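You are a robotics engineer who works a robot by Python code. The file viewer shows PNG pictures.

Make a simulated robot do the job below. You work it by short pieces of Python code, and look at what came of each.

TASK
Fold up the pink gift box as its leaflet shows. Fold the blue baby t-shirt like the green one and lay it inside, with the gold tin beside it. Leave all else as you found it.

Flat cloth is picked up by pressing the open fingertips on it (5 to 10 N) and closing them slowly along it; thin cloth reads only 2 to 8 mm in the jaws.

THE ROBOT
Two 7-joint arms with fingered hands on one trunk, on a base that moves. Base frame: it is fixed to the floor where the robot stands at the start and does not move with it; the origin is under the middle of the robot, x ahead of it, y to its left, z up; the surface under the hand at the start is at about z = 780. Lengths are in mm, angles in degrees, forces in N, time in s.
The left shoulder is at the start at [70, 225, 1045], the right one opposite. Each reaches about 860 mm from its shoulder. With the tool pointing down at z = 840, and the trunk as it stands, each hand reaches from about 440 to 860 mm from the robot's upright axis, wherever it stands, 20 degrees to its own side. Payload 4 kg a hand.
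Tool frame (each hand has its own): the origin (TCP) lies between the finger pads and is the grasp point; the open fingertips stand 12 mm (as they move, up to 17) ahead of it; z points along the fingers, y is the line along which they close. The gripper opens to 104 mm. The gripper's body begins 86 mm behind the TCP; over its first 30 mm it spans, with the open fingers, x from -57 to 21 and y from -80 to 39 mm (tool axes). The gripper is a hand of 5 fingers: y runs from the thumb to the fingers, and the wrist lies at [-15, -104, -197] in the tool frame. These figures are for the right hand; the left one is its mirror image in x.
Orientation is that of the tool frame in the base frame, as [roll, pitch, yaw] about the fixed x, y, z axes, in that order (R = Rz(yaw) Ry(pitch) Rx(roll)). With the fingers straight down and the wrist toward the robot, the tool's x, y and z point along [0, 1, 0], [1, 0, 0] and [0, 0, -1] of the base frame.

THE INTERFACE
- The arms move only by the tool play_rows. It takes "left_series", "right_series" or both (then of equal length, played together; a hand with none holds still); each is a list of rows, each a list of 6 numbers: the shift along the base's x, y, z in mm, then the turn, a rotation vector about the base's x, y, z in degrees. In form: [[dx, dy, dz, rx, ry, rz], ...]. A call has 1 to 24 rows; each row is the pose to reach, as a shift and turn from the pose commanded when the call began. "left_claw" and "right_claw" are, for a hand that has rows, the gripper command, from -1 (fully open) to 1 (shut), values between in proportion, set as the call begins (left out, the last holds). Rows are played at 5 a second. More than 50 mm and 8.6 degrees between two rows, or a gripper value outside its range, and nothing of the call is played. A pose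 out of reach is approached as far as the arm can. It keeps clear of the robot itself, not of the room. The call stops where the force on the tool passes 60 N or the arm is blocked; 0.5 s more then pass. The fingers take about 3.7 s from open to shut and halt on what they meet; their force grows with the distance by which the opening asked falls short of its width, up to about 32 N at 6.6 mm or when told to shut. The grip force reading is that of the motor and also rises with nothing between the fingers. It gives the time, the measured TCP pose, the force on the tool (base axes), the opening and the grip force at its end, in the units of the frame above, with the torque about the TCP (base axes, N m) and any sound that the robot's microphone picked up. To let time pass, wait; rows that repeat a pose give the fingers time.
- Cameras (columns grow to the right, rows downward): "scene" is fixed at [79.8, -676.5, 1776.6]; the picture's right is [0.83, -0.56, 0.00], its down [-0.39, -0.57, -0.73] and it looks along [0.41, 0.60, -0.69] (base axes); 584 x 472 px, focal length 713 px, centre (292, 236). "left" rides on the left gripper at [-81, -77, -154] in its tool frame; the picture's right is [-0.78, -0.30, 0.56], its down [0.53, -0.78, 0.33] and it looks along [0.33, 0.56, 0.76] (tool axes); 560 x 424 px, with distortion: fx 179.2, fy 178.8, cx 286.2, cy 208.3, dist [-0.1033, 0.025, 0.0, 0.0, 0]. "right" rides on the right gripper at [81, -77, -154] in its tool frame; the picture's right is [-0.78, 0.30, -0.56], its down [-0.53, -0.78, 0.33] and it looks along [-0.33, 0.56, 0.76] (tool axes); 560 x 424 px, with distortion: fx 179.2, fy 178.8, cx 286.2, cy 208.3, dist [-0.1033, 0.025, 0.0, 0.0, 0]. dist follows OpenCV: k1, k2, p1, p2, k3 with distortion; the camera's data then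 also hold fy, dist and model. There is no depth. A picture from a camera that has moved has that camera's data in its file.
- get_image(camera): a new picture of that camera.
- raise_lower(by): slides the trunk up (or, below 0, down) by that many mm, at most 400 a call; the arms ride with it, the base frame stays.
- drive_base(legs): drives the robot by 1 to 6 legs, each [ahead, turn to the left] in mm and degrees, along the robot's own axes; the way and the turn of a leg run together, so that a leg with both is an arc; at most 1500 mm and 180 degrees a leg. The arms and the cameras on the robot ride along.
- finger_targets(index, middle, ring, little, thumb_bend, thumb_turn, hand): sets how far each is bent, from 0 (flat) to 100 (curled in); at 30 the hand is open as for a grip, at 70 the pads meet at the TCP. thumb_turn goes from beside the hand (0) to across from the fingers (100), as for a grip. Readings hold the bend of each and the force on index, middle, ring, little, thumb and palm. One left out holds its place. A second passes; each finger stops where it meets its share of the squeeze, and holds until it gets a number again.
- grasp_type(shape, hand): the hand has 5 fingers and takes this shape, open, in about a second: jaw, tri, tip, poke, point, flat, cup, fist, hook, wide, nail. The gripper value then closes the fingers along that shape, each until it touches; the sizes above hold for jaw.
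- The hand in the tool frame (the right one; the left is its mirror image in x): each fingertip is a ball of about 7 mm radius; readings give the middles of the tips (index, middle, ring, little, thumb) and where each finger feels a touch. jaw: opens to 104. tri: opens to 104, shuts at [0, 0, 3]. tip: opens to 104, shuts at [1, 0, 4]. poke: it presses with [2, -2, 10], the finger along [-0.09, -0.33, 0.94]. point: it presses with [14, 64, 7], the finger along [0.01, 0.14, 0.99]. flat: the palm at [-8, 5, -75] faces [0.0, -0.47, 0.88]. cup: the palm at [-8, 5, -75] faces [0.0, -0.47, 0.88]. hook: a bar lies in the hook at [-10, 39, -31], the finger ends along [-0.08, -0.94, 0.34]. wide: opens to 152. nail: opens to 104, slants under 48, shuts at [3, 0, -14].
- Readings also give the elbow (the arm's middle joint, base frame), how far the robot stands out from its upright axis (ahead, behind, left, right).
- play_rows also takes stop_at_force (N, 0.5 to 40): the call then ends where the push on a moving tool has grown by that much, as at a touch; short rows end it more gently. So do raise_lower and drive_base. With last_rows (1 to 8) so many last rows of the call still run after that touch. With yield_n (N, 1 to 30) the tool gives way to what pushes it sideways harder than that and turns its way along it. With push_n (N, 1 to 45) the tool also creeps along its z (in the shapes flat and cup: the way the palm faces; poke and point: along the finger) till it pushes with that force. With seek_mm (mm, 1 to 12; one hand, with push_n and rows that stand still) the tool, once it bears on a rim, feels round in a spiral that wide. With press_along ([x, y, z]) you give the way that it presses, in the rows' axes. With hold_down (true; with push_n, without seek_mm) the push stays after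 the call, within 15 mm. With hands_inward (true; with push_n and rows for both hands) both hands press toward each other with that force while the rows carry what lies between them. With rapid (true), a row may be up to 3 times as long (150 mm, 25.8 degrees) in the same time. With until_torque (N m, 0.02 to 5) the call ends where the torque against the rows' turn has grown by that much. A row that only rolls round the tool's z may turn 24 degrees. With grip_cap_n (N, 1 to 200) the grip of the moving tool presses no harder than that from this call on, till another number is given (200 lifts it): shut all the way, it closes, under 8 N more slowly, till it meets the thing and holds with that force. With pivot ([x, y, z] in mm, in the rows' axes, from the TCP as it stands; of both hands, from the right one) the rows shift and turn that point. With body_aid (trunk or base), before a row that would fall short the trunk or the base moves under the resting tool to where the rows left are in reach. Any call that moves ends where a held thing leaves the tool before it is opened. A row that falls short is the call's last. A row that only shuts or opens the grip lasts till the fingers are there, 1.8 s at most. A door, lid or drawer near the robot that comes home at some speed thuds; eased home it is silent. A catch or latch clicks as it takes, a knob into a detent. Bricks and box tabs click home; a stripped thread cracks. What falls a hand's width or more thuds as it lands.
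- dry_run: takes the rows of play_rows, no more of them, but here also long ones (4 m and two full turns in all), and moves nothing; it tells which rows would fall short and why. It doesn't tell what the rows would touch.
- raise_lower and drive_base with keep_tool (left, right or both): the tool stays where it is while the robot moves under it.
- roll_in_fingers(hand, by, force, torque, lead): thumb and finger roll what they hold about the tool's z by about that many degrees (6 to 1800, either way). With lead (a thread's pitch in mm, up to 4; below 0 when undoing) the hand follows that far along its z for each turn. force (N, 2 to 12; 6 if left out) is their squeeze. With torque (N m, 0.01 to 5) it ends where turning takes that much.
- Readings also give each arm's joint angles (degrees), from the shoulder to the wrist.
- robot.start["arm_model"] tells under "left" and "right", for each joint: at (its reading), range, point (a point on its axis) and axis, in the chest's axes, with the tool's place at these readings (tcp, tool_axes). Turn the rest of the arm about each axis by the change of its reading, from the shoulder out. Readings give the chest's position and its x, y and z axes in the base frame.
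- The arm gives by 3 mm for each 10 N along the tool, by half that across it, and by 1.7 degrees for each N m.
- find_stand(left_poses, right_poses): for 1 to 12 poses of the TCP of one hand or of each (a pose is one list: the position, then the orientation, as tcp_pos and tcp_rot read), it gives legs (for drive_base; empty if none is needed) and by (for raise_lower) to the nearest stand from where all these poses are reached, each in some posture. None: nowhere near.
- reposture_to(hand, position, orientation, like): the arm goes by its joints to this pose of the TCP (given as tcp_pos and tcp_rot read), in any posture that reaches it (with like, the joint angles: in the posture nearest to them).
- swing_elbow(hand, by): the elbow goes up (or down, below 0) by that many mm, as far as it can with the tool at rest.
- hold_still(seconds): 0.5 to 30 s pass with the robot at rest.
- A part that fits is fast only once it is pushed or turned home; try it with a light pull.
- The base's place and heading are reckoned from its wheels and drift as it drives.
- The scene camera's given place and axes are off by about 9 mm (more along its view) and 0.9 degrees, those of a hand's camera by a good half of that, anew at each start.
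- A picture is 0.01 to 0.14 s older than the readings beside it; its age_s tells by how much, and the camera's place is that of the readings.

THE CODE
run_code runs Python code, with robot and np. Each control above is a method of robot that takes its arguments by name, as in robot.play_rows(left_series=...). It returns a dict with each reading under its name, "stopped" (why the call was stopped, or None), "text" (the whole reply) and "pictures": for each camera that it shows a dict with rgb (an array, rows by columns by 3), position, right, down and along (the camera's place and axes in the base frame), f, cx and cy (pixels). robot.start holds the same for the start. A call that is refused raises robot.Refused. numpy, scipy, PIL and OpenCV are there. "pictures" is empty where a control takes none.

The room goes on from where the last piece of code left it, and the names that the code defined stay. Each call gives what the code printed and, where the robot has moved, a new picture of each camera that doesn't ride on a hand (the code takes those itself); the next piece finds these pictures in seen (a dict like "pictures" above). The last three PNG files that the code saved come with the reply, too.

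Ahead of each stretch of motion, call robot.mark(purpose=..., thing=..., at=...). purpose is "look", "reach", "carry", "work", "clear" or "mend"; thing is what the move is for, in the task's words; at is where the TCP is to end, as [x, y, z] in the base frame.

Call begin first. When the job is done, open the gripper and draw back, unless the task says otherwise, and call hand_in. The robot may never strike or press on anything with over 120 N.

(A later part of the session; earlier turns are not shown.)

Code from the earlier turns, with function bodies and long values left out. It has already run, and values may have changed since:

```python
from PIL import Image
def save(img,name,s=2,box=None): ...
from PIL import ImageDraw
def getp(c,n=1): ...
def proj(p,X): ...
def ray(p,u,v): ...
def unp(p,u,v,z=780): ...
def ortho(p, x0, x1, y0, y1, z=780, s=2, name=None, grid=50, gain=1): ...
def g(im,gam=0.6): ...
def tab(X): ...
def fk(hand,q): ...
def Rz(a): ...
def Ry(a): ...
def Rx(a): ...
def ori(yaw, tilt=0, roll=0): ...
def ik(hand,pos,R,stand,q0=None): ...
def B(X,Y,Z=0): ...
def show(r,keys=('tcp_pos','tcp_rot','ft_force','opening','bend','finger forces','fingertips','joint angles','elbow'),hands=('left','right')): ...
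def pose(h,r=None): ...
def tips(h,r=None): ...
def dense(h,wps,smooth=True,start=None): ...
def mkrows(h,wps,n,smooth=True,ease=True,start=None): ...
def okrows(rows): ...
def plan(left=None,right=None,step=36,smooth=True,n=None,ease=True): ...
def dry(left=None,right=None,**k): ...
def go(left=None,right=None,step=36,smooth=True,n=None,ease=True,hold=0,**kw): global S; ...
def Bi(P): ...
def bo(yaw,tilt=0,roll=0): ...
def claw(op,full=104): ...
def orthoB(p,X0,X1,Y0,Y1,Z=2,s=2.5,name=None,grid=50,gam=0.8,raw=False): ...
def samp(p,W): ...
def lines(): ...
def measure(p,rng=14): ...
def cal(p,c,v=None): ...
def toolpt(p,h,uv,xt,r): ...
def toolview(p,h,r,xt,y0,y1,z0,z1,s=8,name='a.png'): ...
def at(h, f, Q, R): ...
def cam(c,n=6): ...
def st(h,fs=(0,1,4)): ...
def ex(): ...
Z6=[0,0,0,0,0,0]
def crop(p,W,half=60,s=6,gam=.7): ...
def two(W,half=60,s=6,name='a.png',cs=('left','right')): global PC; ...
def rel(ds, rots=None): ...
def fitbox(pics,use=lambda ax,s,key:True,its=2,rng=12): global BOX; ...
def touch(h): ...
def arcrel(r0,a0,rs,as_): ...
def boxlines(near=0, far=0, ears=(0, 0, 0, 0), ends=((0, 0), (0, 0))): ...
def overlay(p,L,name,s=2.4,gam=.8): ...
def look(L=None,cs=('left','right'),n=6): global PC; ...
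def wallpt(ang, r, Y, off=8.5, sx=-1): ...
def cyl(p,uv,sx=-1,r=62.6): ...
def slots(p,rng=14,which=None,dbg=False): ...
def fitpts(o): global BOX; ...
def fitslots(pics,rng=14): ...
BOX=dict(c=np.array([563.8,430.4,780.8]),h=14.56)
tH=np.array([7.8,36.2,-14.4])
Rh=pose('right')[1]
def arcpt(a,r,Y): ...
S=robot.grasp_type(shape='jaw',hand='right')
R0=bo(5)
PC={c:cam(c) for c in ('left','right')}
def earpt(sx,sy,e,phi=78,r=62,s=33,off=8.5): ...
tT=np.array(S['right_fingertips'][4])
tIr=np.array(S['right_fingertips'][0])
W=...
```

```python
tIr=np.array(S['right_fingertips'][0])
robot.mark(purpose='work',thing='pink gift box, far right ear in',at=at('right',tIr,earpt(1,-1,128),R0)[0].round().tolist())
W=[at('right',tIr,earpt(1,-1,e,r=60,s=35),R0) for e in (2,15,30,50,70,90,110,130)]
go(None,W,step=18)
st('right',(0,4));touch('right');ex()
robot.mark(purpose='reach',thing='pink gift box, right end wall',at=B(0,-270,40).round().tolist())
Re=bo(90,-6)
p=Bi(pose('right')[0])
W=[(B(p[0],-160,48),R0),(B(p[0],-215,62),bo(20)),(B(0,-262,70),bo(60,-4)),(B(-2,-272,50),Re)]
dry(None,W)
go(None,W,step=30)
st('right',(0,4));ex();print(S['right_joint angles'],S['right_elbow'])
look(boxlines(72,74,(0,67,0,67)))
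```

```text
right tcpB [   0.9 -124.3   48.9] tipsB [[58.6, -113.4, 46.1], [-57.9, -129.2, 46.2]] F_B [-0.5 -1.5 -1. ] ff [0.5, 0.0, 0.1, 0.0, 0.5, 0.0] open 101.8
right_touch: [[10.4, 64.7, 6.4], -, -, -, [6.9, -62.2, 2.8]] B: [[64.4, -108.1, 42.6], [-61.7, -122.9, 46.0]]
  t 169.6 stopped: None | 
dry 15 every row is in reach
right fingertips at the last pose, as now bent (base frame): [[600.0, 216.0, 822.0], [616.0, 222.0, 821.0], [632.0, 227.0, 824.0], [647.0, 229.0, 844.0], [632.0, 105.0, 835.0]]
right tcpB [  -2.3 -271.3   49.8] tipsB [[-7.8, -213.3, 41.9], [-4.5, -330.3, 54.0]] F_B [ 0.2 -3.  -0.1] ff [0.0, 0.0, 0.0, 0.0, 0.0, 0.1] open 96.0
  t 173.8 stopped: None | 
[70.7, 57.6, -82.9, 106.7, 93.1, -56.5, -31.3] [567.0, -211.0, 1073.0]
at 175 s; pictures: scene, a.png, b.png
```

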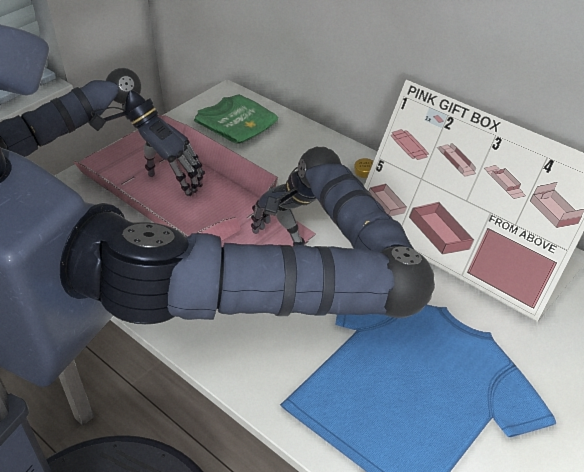

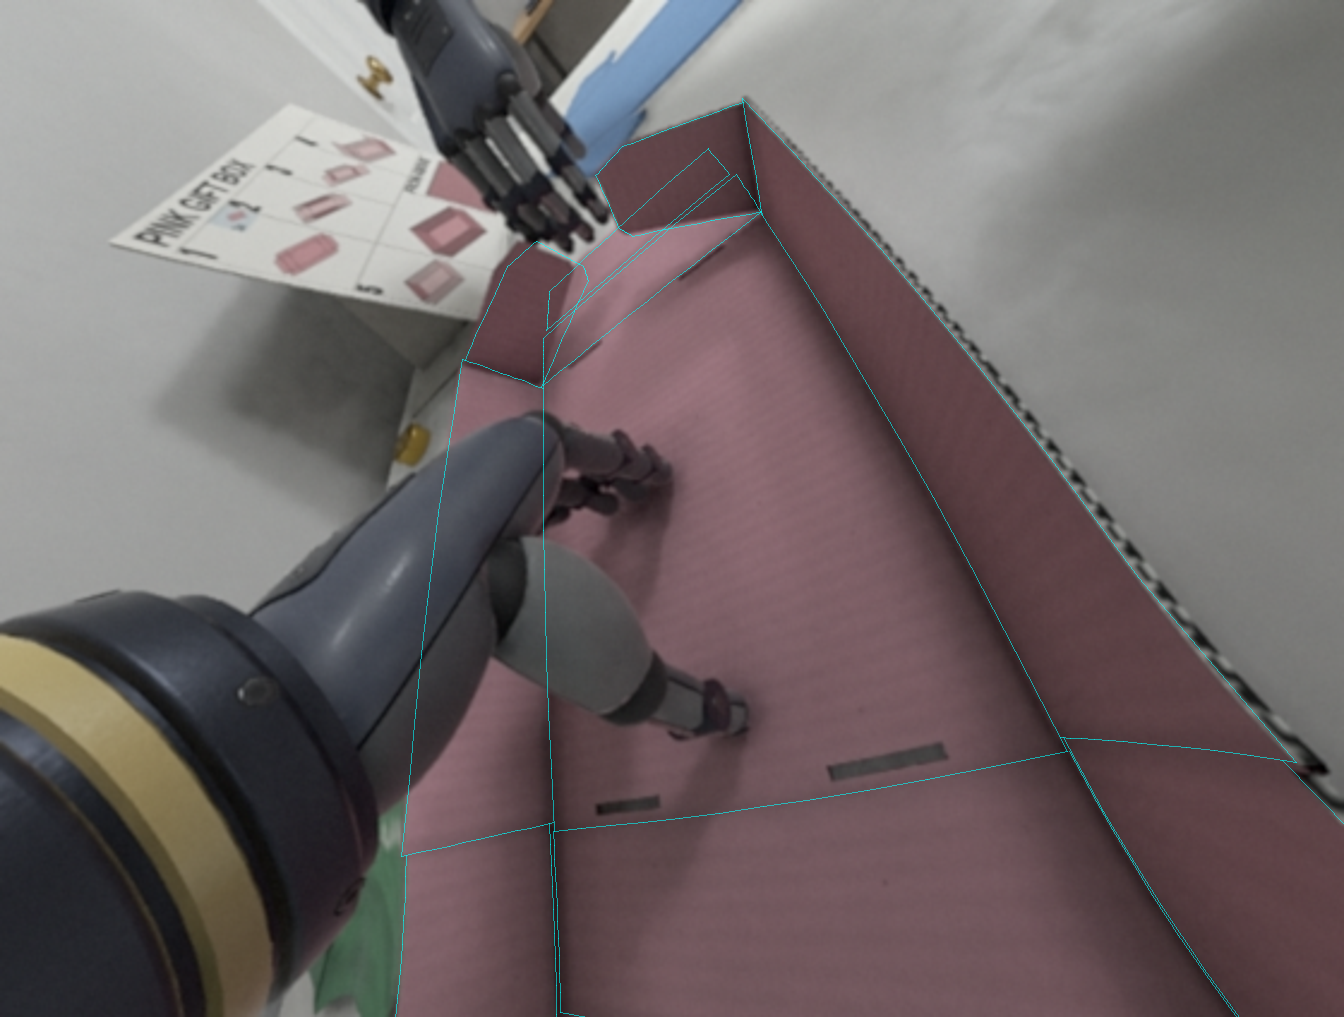

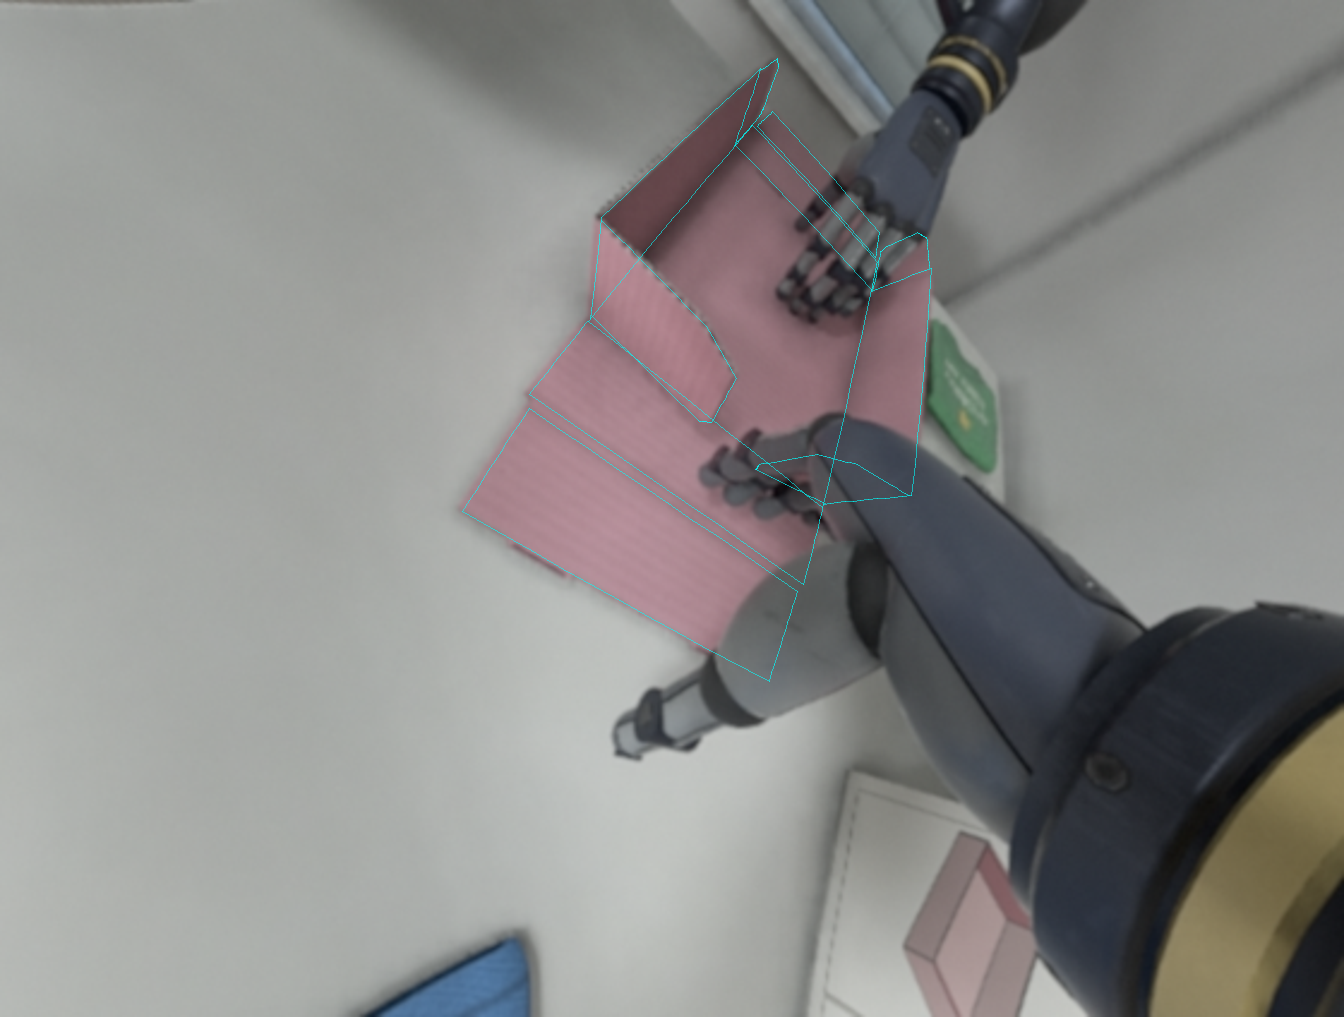

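```python
S=robot.grasp_type(shape='nail',hand='right')
tt=np.array([2.4,-24.1,-15.3]); Re=bo(93,-6)
go(None,[at('right',tt,(0,-291,42),Re)],n=6,right_claw=claw(34))
print(S['right_opening'])
if S['right_opening']>37:
    S=robot.play_rows(right_series=[Z6],right_claw=claw(34))
S=robot.finger_targets(index=92,hand='right')
print(S['right_fingertips'])
go(None,[at('right',4,(0,-292,12),Re)],step=10)
S=robot.play_rows(right_series=[Z6]*5,push_n=4.5,press_along=[0,0,-1])
st('left');st('right',(4,));touch('right');ex()
robot.mark(purpose='work',thing='pink gift box, fold the right end wall up',at=B(0,-130,108).round().tolist())
y=Bi(tips('right')[4])[1]; D=-279.2-(y+5.5)+7.5
S=robot.play_rows(right_series=rel([[0,D*k,0] for k in (.25,.5,.72,.9,1)]))
st('left');st('right',(4,));touch('right');ex()
S=robot.play_rows(right_series=rel([[0,0,2.5],[0,0.1,5],[0,0.3,9],[0,0.6,14]]))
st('right',(4,));touch('right');ex()
two(tips('right')[4],half=100,s=4)
```

```text
28.2
[[5.0, -9.9, -38.3], [-9.9, -3.9, -46.9], [-25.3, -8.0, -55.3], [-36.1, -8.6, -61.8], [2.2, -25.6, -15.3]]
left tcpB [ 0.2 60.7 12.4] tipsB [[0.8, 1.8, 11.0], [19.3, 3.8, 10.0], [-8.0, 115.4, 8.8]] F_B [-1.1  5.1 18.4] ff [0.1, 15.3, 0.1, 0.1, 4.3, 0.0] open 92.8
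right tcpB [   1.  -267.5  -11.6] tipsB [[0.2, -290.8, 7.2]] F_B [ 0.4 -2.2  3.6] ff [0.1, 0.1, 0.0, 0.0, 3.4, 0.0] open 14.0
right_touch: [-, -, -, -, [-2.5, -20.2, -8.5]] B: [[4.5, -286.5, -0.9]]
  t 184.1 stopped: None | 
left tcpB [-0.  60.2 12.1] tipsB [[0.5, 1.2, 10.5], [19.0, 3.2, 9.5], [-7.3, 115.5, 8.6]] F_B [-0.2  5.5 17.4] ff [0.0, 13.5, 0.0, 0.1, 4.7, 0.1] open 93.0
right tcpB [   1.7 -259.   -10.7] tipsB [[-0.5, -284.5, 6.8]] F_B [  1.  -10.3   7.3] ff [0.1, 0.0, 0.0, 0.0, 15.8, 0.0] open 15.5
right_touch: [-, -, -, -, [0.4, -21.3, -8.5]] B: [[2.2, -279.1, 0.2]]
  t 185.7 stopped: None | 
right tcpB [   1.4 -257.1   -1.6] tipsB [[-0.6, -283.6, 13.6]] F_B [ 1.2 -7.6 -0.2] ff [0.1, 0.1, 0.0, 0.0, 8.0, 0.0] open 17.5
right_touch: [-, -, -, -, [-0.7, -22.4, -6.3]] B: [[3.2, -278.6, 7.2]]
  t 186.9 stopped: None |
at 189 s; pictures: scene, a.png
```

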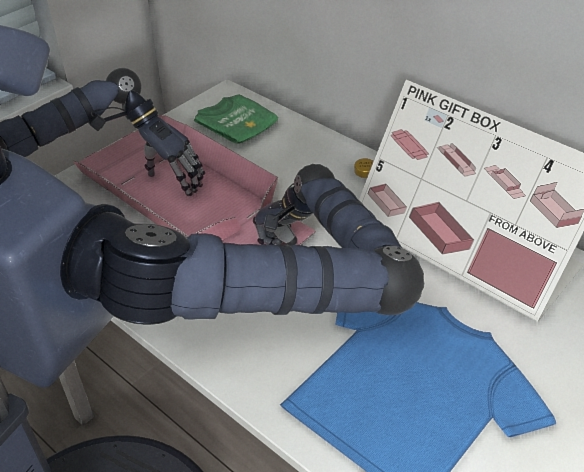

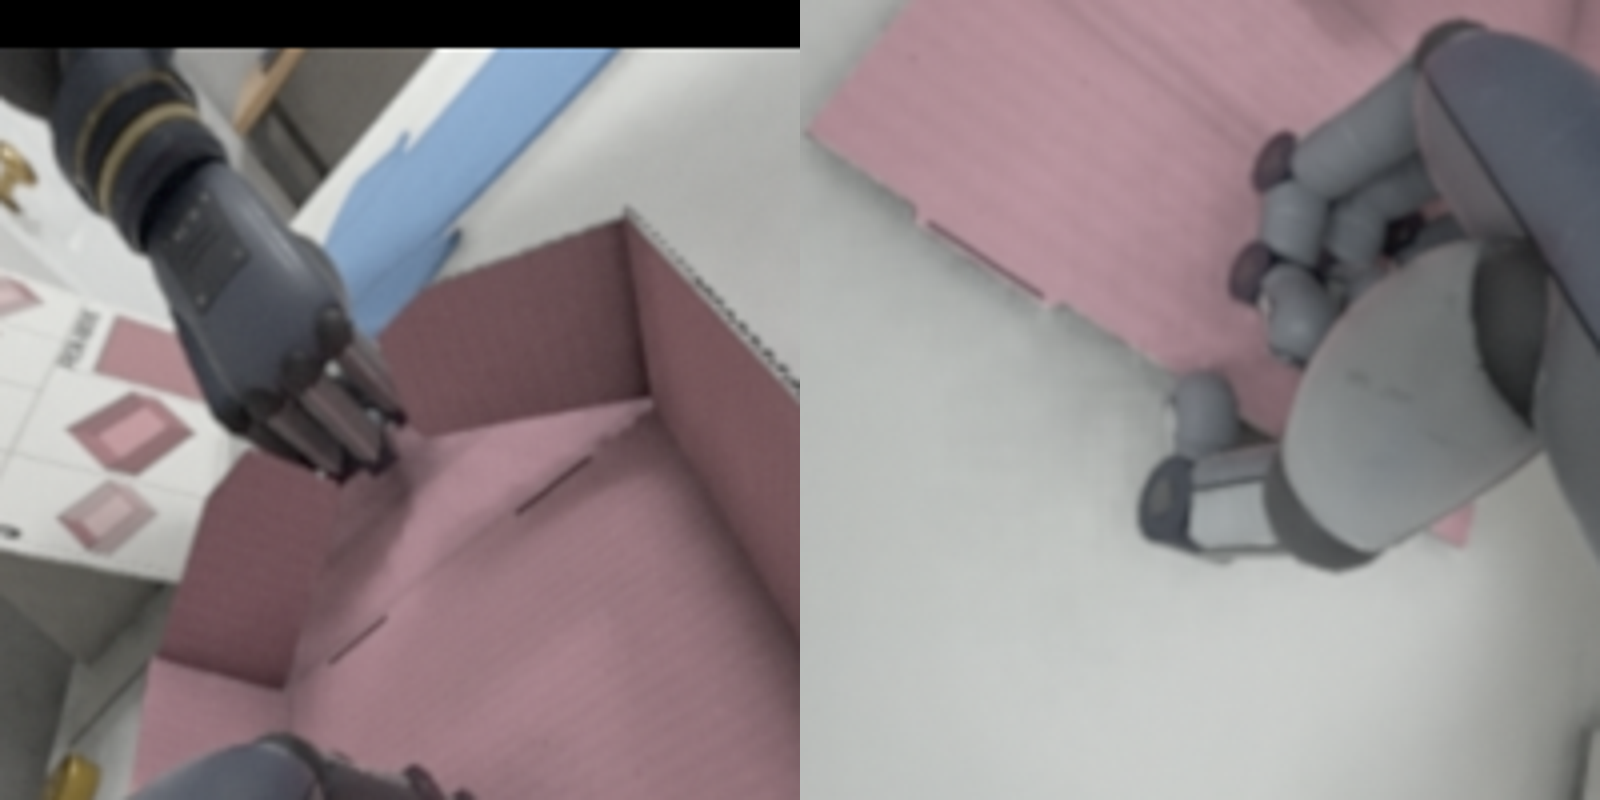

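```python
d=arcrel(124.3,5,[124.3,124.5,124.7,125,125.3,125.5],[9,14,20,26,32,38])
S=robot.play_rows(right_series=rel(np.c_[0*d[:,0],d[:,0],d[:,1]]))
st('left');st('right',(4,));touch('right');ex()
look(boxlines(72,74,(0,67,0,67),((0,0),(30,10))))
```

```text
left tcpB [ 0.1 60.7 12. ] tipsB [[0.7, 1.7, 10.4], [19.2, 3.7, 9.4], [-7.4, 116.0, 10.0]] F_B [-0.5  5.3 18.7] ff [0.0, 14.7, 0.0, 0.0, 4.2, 0.1] open 91.8
right tcpB [   0.9 -231.3   66.2] tipsB [[0.1, -256.6, 83.1]] F_B [ 0.8 -5.9  1.1] ff [0.0, 0.0, 0.0, 0.0, 5.2, 0.0] open 16.5
right_touch: [-, -, -, -, [-1.0, -22.2, -6.1]] B: [[3.0, -252.6, 74.8]]
  t 192.1 stopped: None |
at 194 s; pictures: scene, a.png, b.png
```

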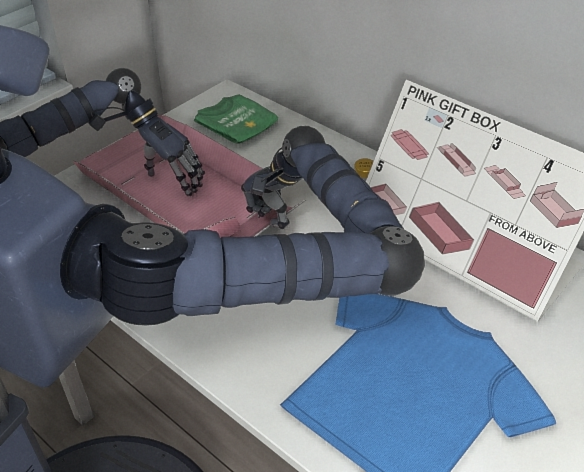

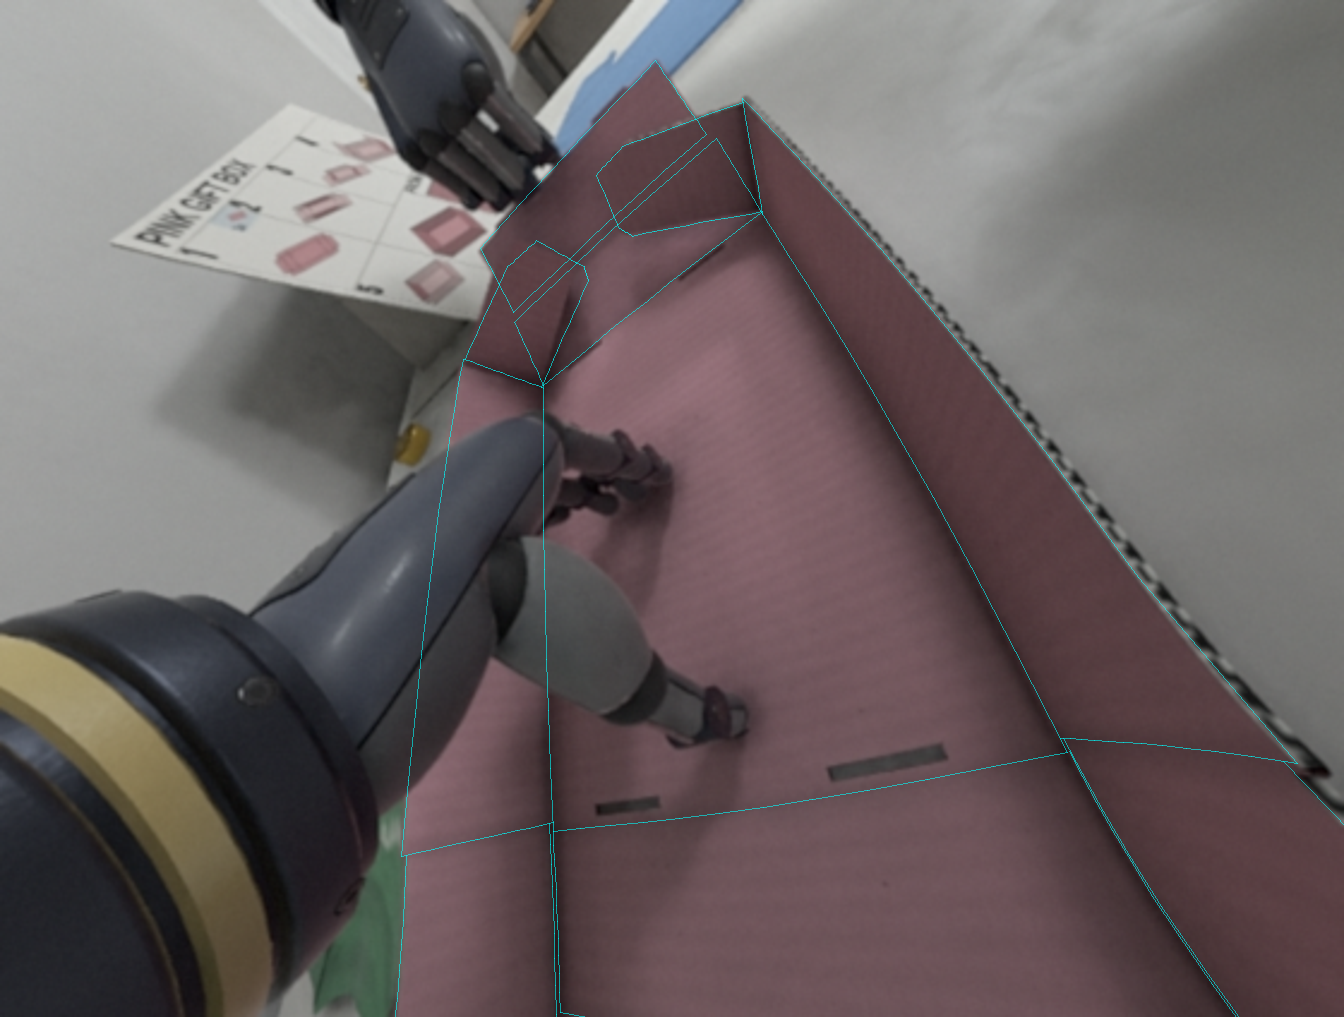

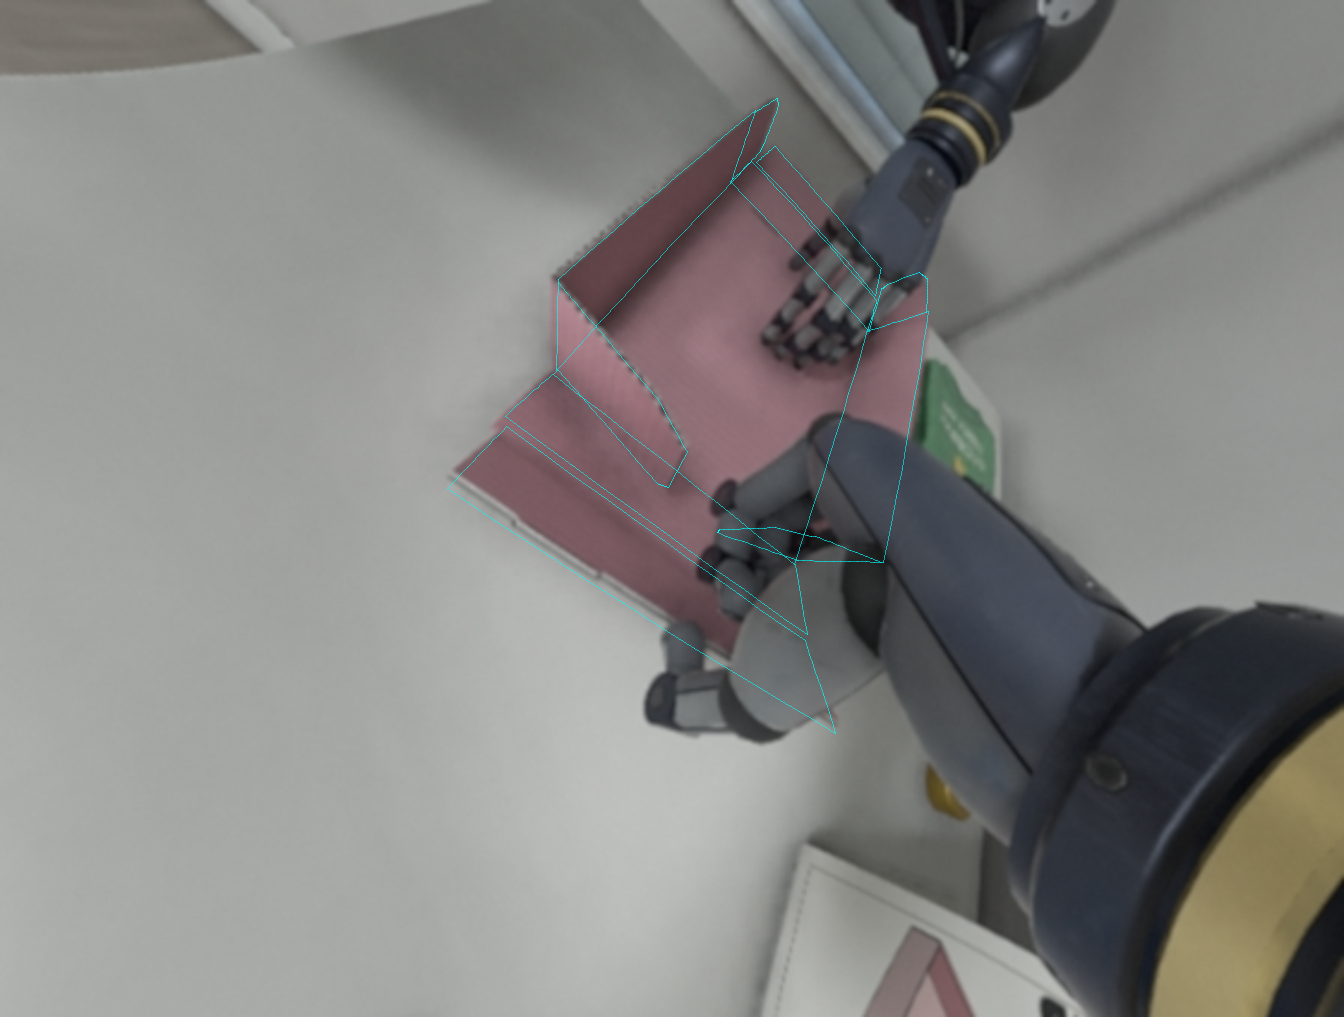

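```python
d=arcrel(125.5,38,[125.7,126,126,126,126,125.5,125,124],[45,52,59,66,73,80,86,92])
S=robot.play_rows(right_series=rel(np.c_[0*d[:,0],d[:,0],d[:,1]]))
st('left');st('right',(4,));touch('right');ex()
look(boxlines(72,74,(0,86,0,86),((0,0),(80,22))))
```

```text
left tcpB [ 0.2 60.8 12. ] tipsB [[0.7, 1.9, 10.3], [19.2, 3.8, 9.3], [-7.1, 115.7, 8.2]] F_B [ 0.2  4.5 18.6] ff [0.1, 13.6, 0.0, 0.0, 5.4, 0.0] open 92.8
right tcpB [   0.8 -125.6  114.3] tipsB [[0.4, -149.5, 132.6]] F_B [ 0.3 -3.1  0.6] ff [0.0, 0.0, 0.1, 0.1, 1.6, 0.0] open 14.8
right_touch: [-, -, -, -, [-0.3, -19.1, -10.2]] B: [[2.1, -143.4, 126.6]]
  t 197.8 stopped: None |
at 199 s; pictures: scene, a.png, b.png
```

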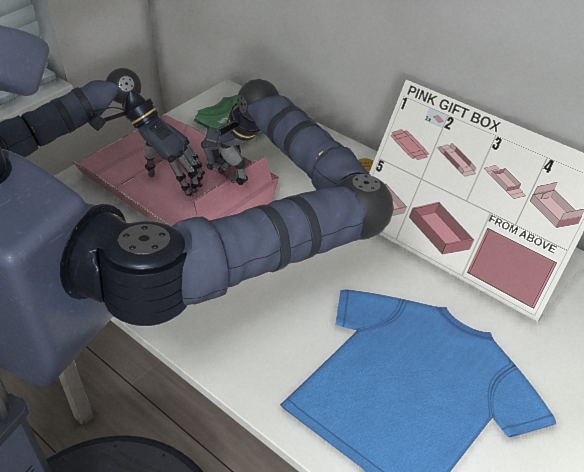

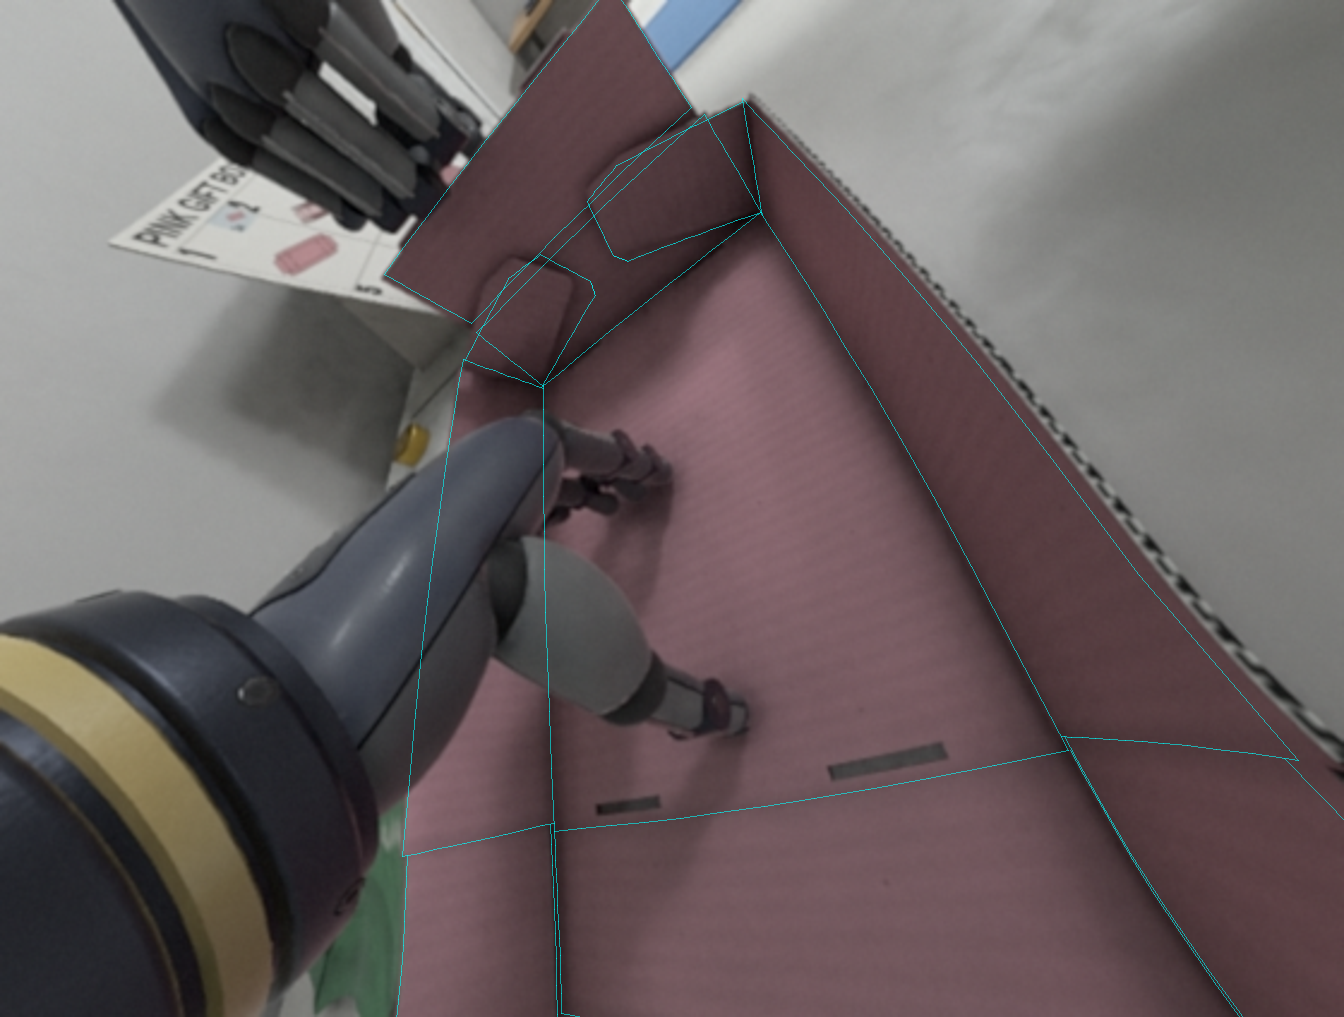

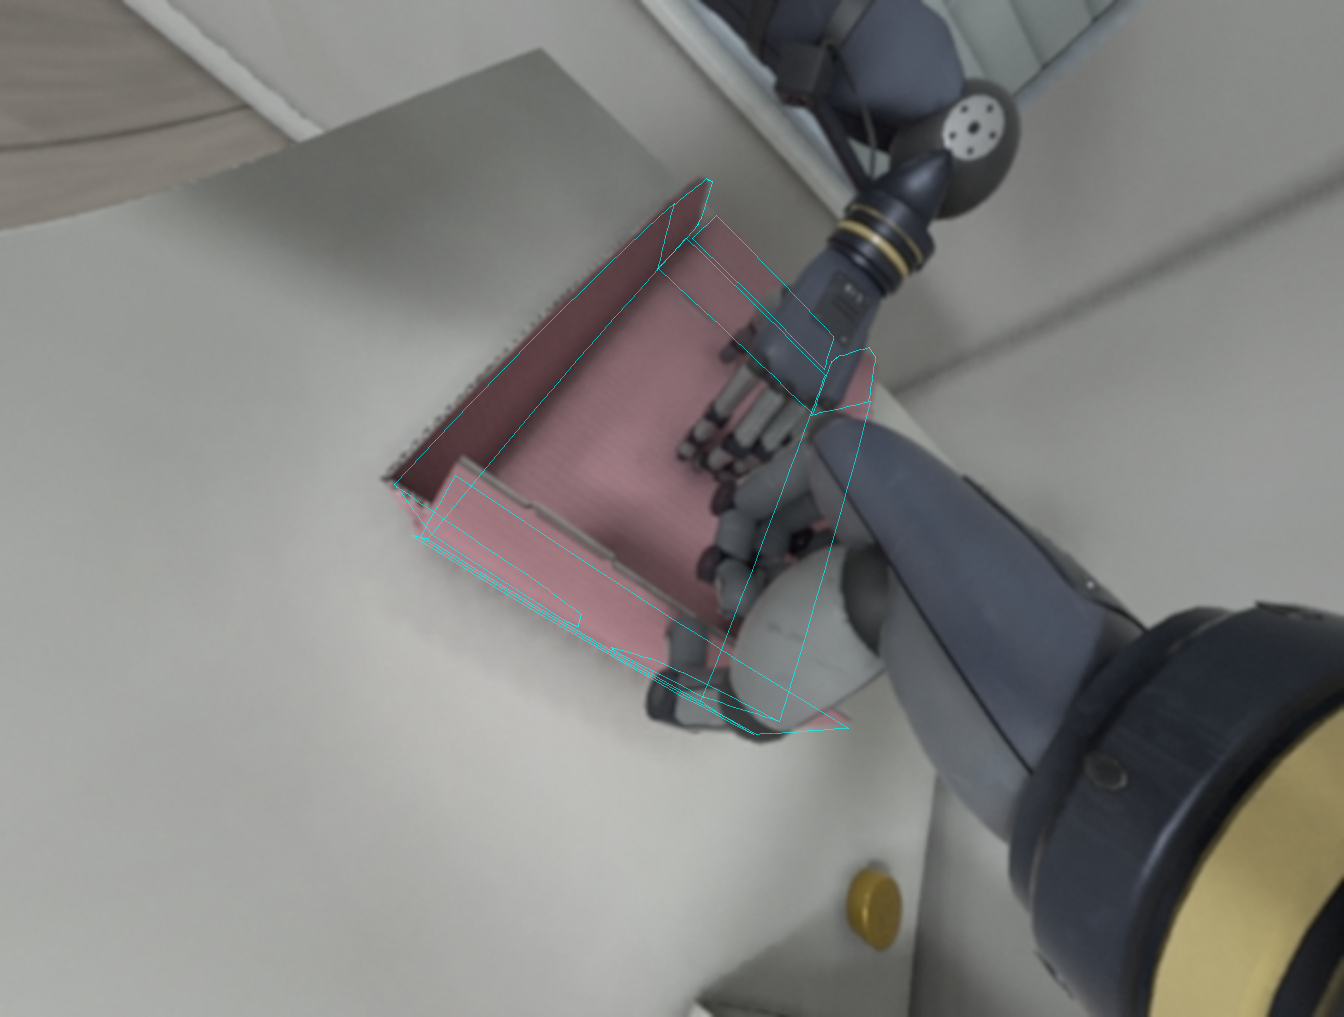

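```python
def zoom(p,L,box,name,s=7,gam=.8,stretch=True):
    x0,y0,x1,y1=box; a=p['rgb'][y0:y1,x0:x1]
    if stretch:
        lo,hi=np.percentile(a,1),np.percentile(a,80); a=(a-lo)/(hi-lo)*235+15
    im=Image.fromarray(g(a,gam).astype(np.uint8)).resize(((x1-x0)*s,(y1-y0)*s),Image.BICUBIC); dr=ImageDraw.Draw(im,'RGBA')
    for l in L:
        l=np.array(l,float)
        for a,b in zip(l[:-1],l[1:]):
            W=np.linspace(a,b,12)@Rz(BOX['h']).T+BOX['c']; d=W-p['position']; ok=d@p['along']>0.42*np.linalg.norm(d,axis=1)
            uv=(proj(p,W)-[x0,y0])*s
            for k in range(11):
                if ok[k] and ok[k+1]: dr.line([tuple(uv[k]),tuple(uv[k+1])],fill=(0,255,255,150),width=1)
    im.save(name)
PC={c:cam(c,12) for c in ('left','right')}
zoom(PC['left'],boxlines(70,64,(0,82,0,82),((0,0),(82,22))),(150,0,340,190),'a.png')
```

```text
at 204 s; pictures: a.png
```

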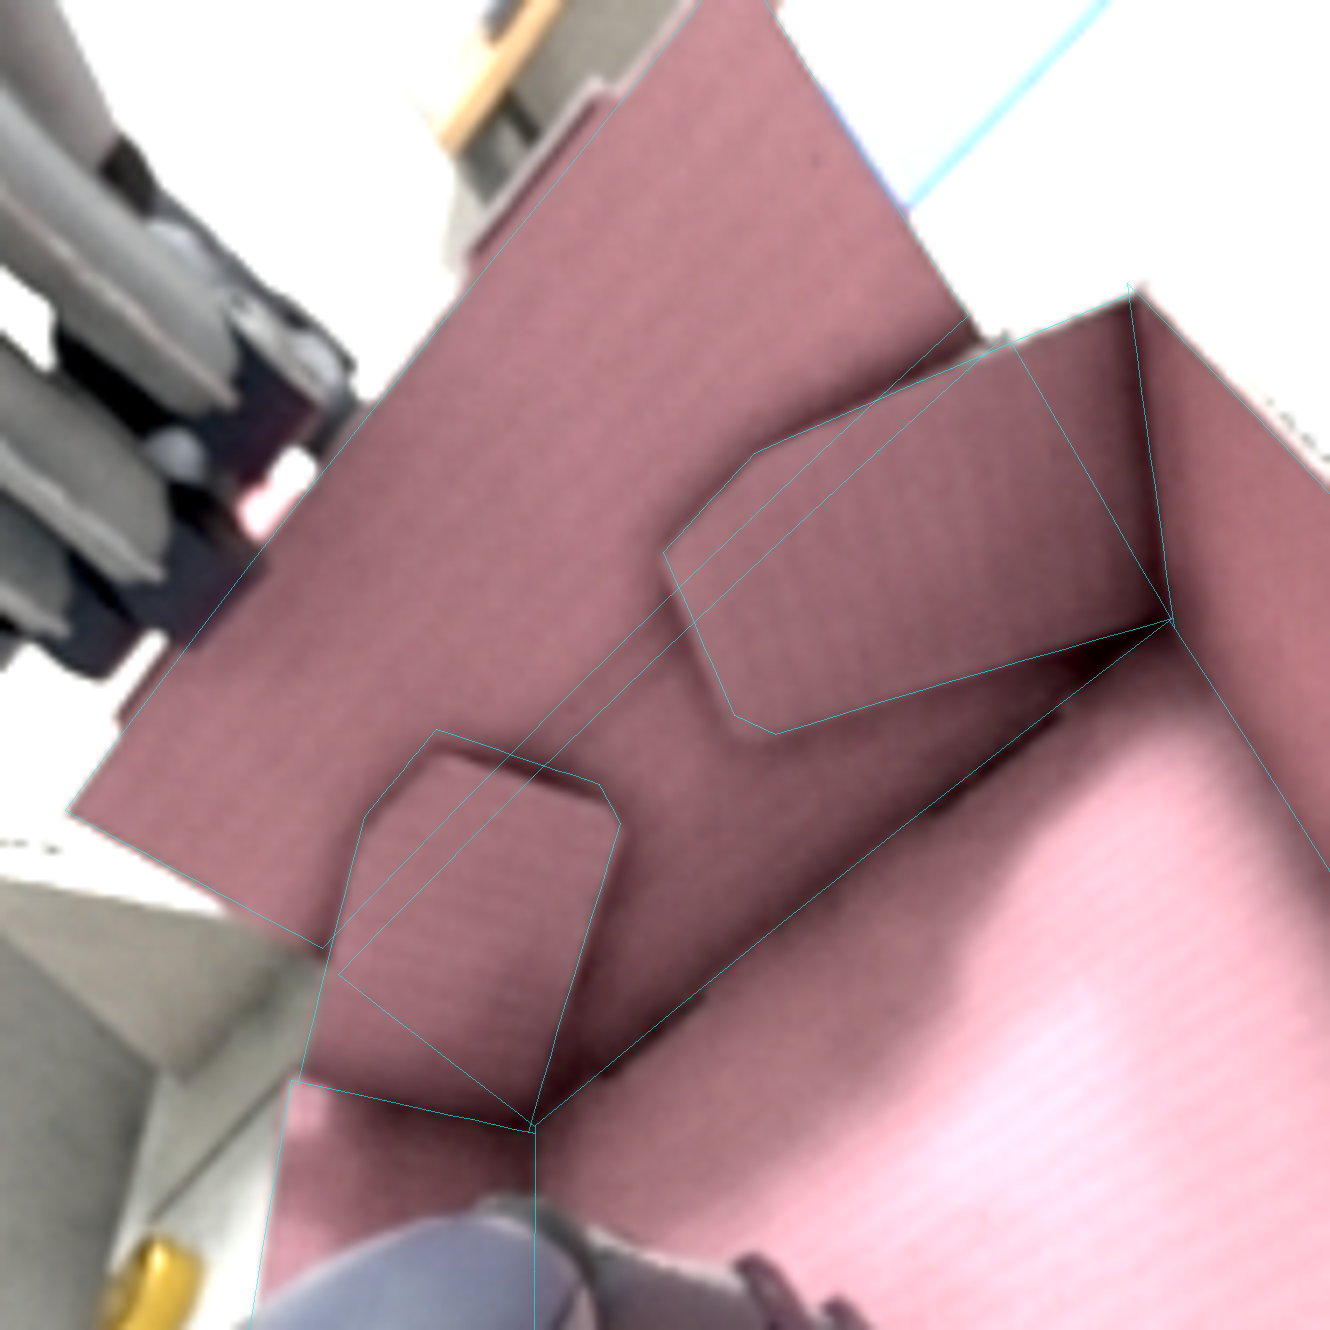

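```python
def innerpt(gam,d,off,sy=-1,X=0.,w=90.):
    # point on the inner wall's upper/outer face; gam: lean from upright, d: distance from its crease
    G=np.radians(gam); W_=np.radians(90-w); h=(G-W_)/2
    P1=np.array([-62.5*np.sin(W_),1+62.5*np.cos(W_)]); P2=P1+7*np.array([np.sin(h),np.cos(h)])
    q=P2+d*np.array([np.sin(G),np.cos(G)])+off*np.array([-np.cos(G),np.sin(G)])
    return np.array([X,sy*(148.4-q[0]),q[1]])
tN=np.array([0.5,-19.5,-8.0])
robot.mark(purpose='work',thing='pink gift box, fold the right inner wall over',at=B(0,-75,55).round().tolist())
W=[at('right',tN,innerpt(gm,d,1,w=w),bo(93,tl)) for gm,d,w,tl in ((22,54,87,-5),(35,52,89,-3),(48,51,90,-1),(62,51,90,1))]
go(None,W,step=11)
st('left');st('right',(4,));touch('right');ex()
PC={c:cam(c,8) for c in ('left','right')}
L=boxlines(72,70,(0,102,0,102),((0,0),(90,60)))
zoom(PC['left'],L,(150,0,340,190),'a.png');overlay(PC['right'],L,'b.png')
```

```text
left tcpB [ 0.1 61.  12. ] tipsB [[0.7, 2.0, 10.6], [19.2, 4.0, 9.6], [-8.7, 115.8, 9.3]] F_B [ 0.5  5.2 19. ] ff [0.0, 15.0, 0.0, 0.1, 4.2, 0.0] open 91.0
right tcpB [ -0.9 -79.8  87.9] tipsB [[-1.4, -105.1, 104.0]] F_B [ 0.1 -4.2  3.3] ff [0.1, 0.0, 0.0, 0.0, 4.4, 0.0] open 13.8
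right_touch: [-, -, -, -, [-1.7, -18.4, -8.5]] B: [[1.7, -98.2, 96.1]]
  t 205.9 stopped: None |
at 208 s; pictures: scene, a.png, b.png
```

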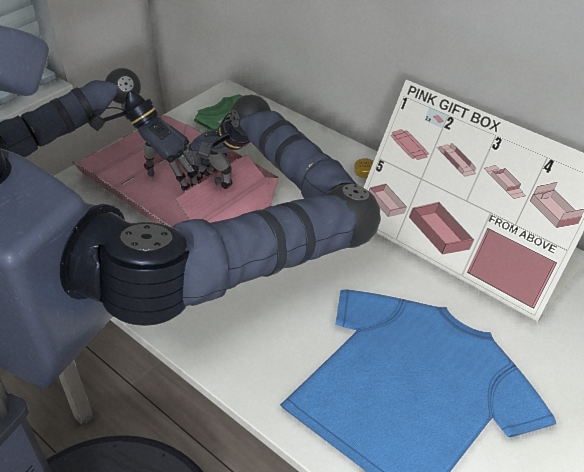

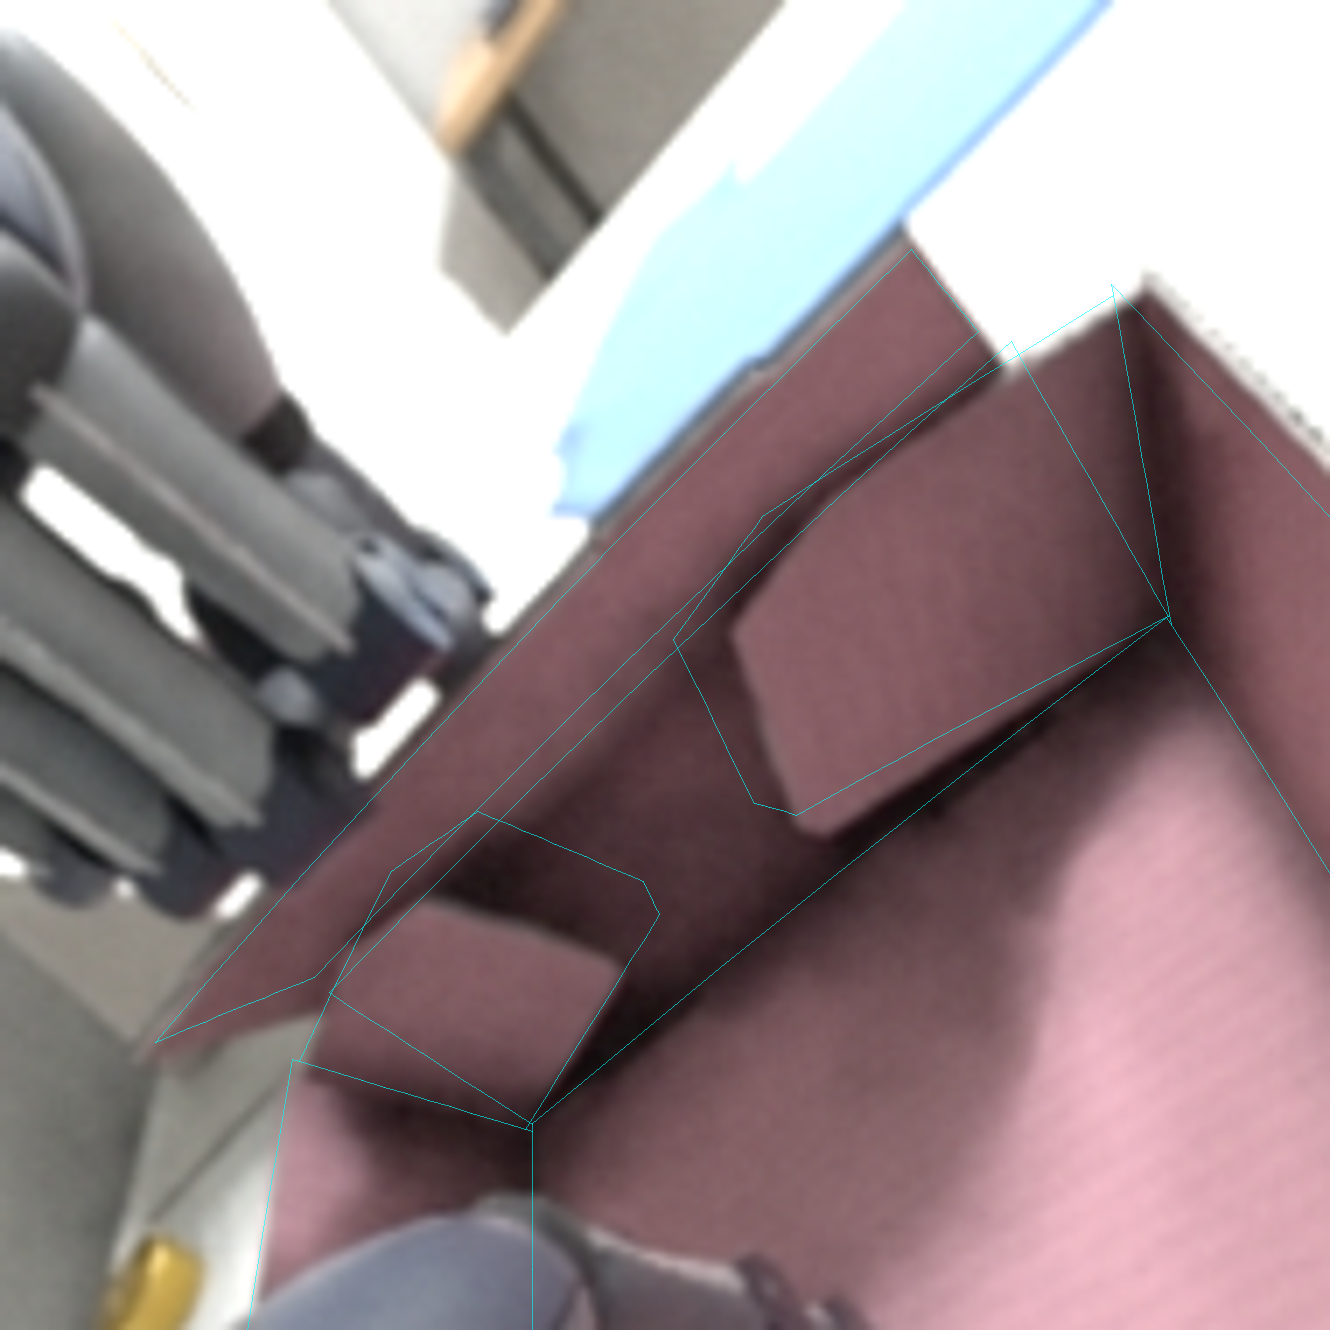

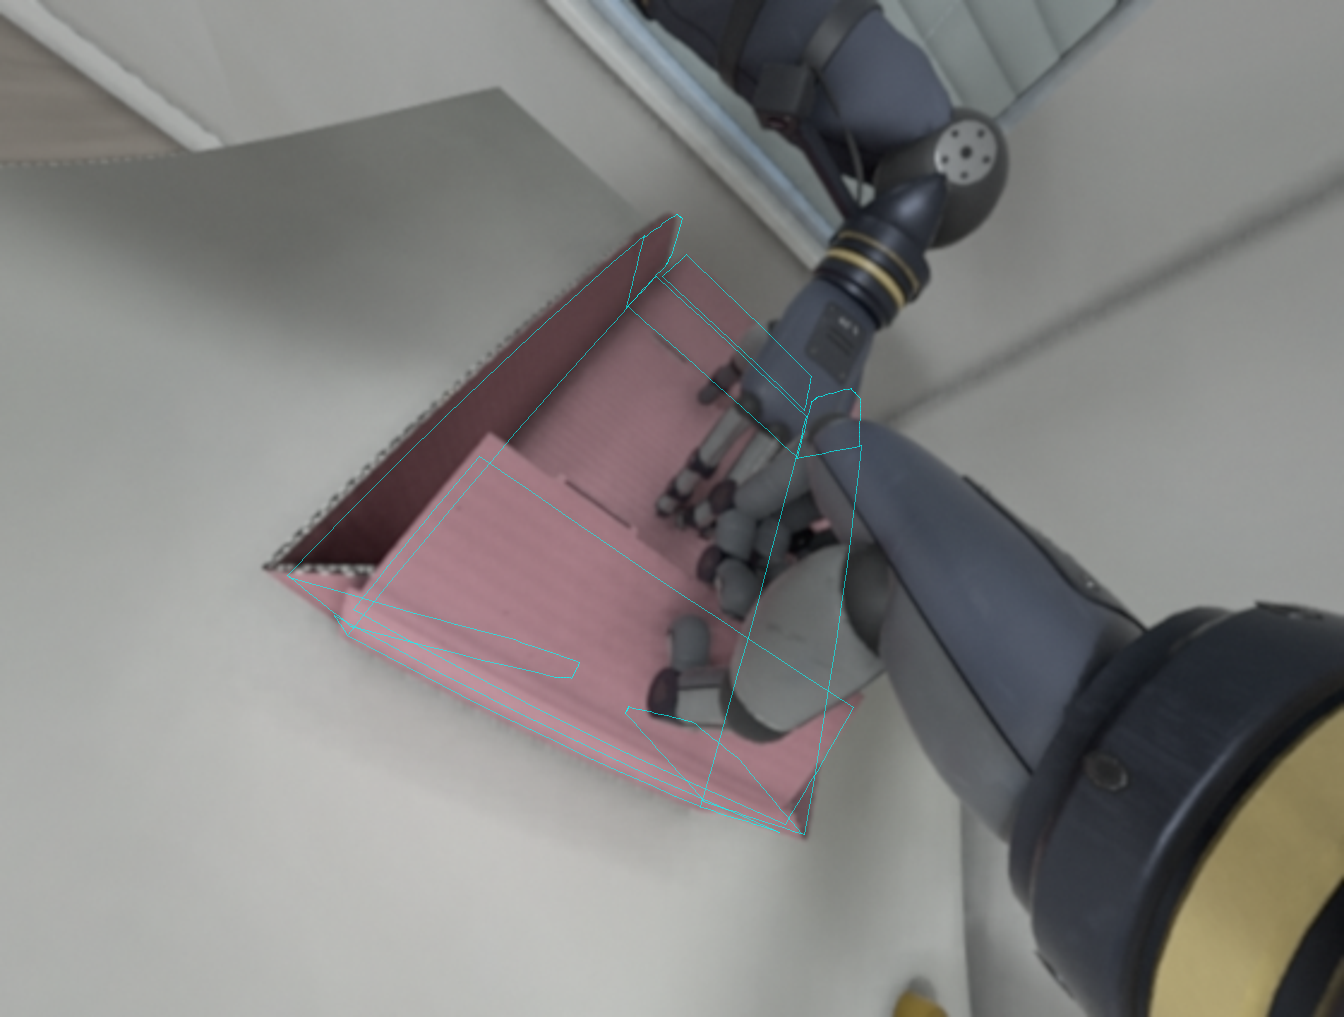

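```python
W=[at('right',tN,innerpt(gm,d,1,w=w),bo(93,tl)) for gm,d,w,tl in ((74,50,89,3),(86,49,89,5),(99,49,89,6))]
go(None,W,step=9)
st('left');st('right',(4,));touch('right');ex()
PC={c:cam(c,8) for c in ('left','right')}
L=boxlines(82,82,(0,112,0,112),((0,0),(92,93)))
zoom(PC['left'],L,(150,0,340,190),'a.png');overlay(PC['right'],L,'b.png')
```

```text
left tcpB [-0.6 60.2 12.2] tipsB [[0.1, 1.2, 10.9], [19.5, 2.4, 10.0], [-8.2, 115.7, 9.2]] F_B [ 1.7  4.2 16.6] ff [0.1, 13.7, 0.1, 0.1, 3.0, 0.0] open 90.5
right tcpB [ -0.5 -74.8  68.2] tipsB [[-1.3, -98.8, 83.5]] F_B [-2.1 -4.7 25.2] ff [0.0, 0.0, 0.0, 0.0, 25.3, 0.0] open 10.5
right_touch: [-, -, -, -, [-1.3, -20.6, -11.7]] B: [[1.9, -96.4, 77.7]]
  t 211.3 stopped: None |
at 213 s; pictures: scene, a.png, b.png
```

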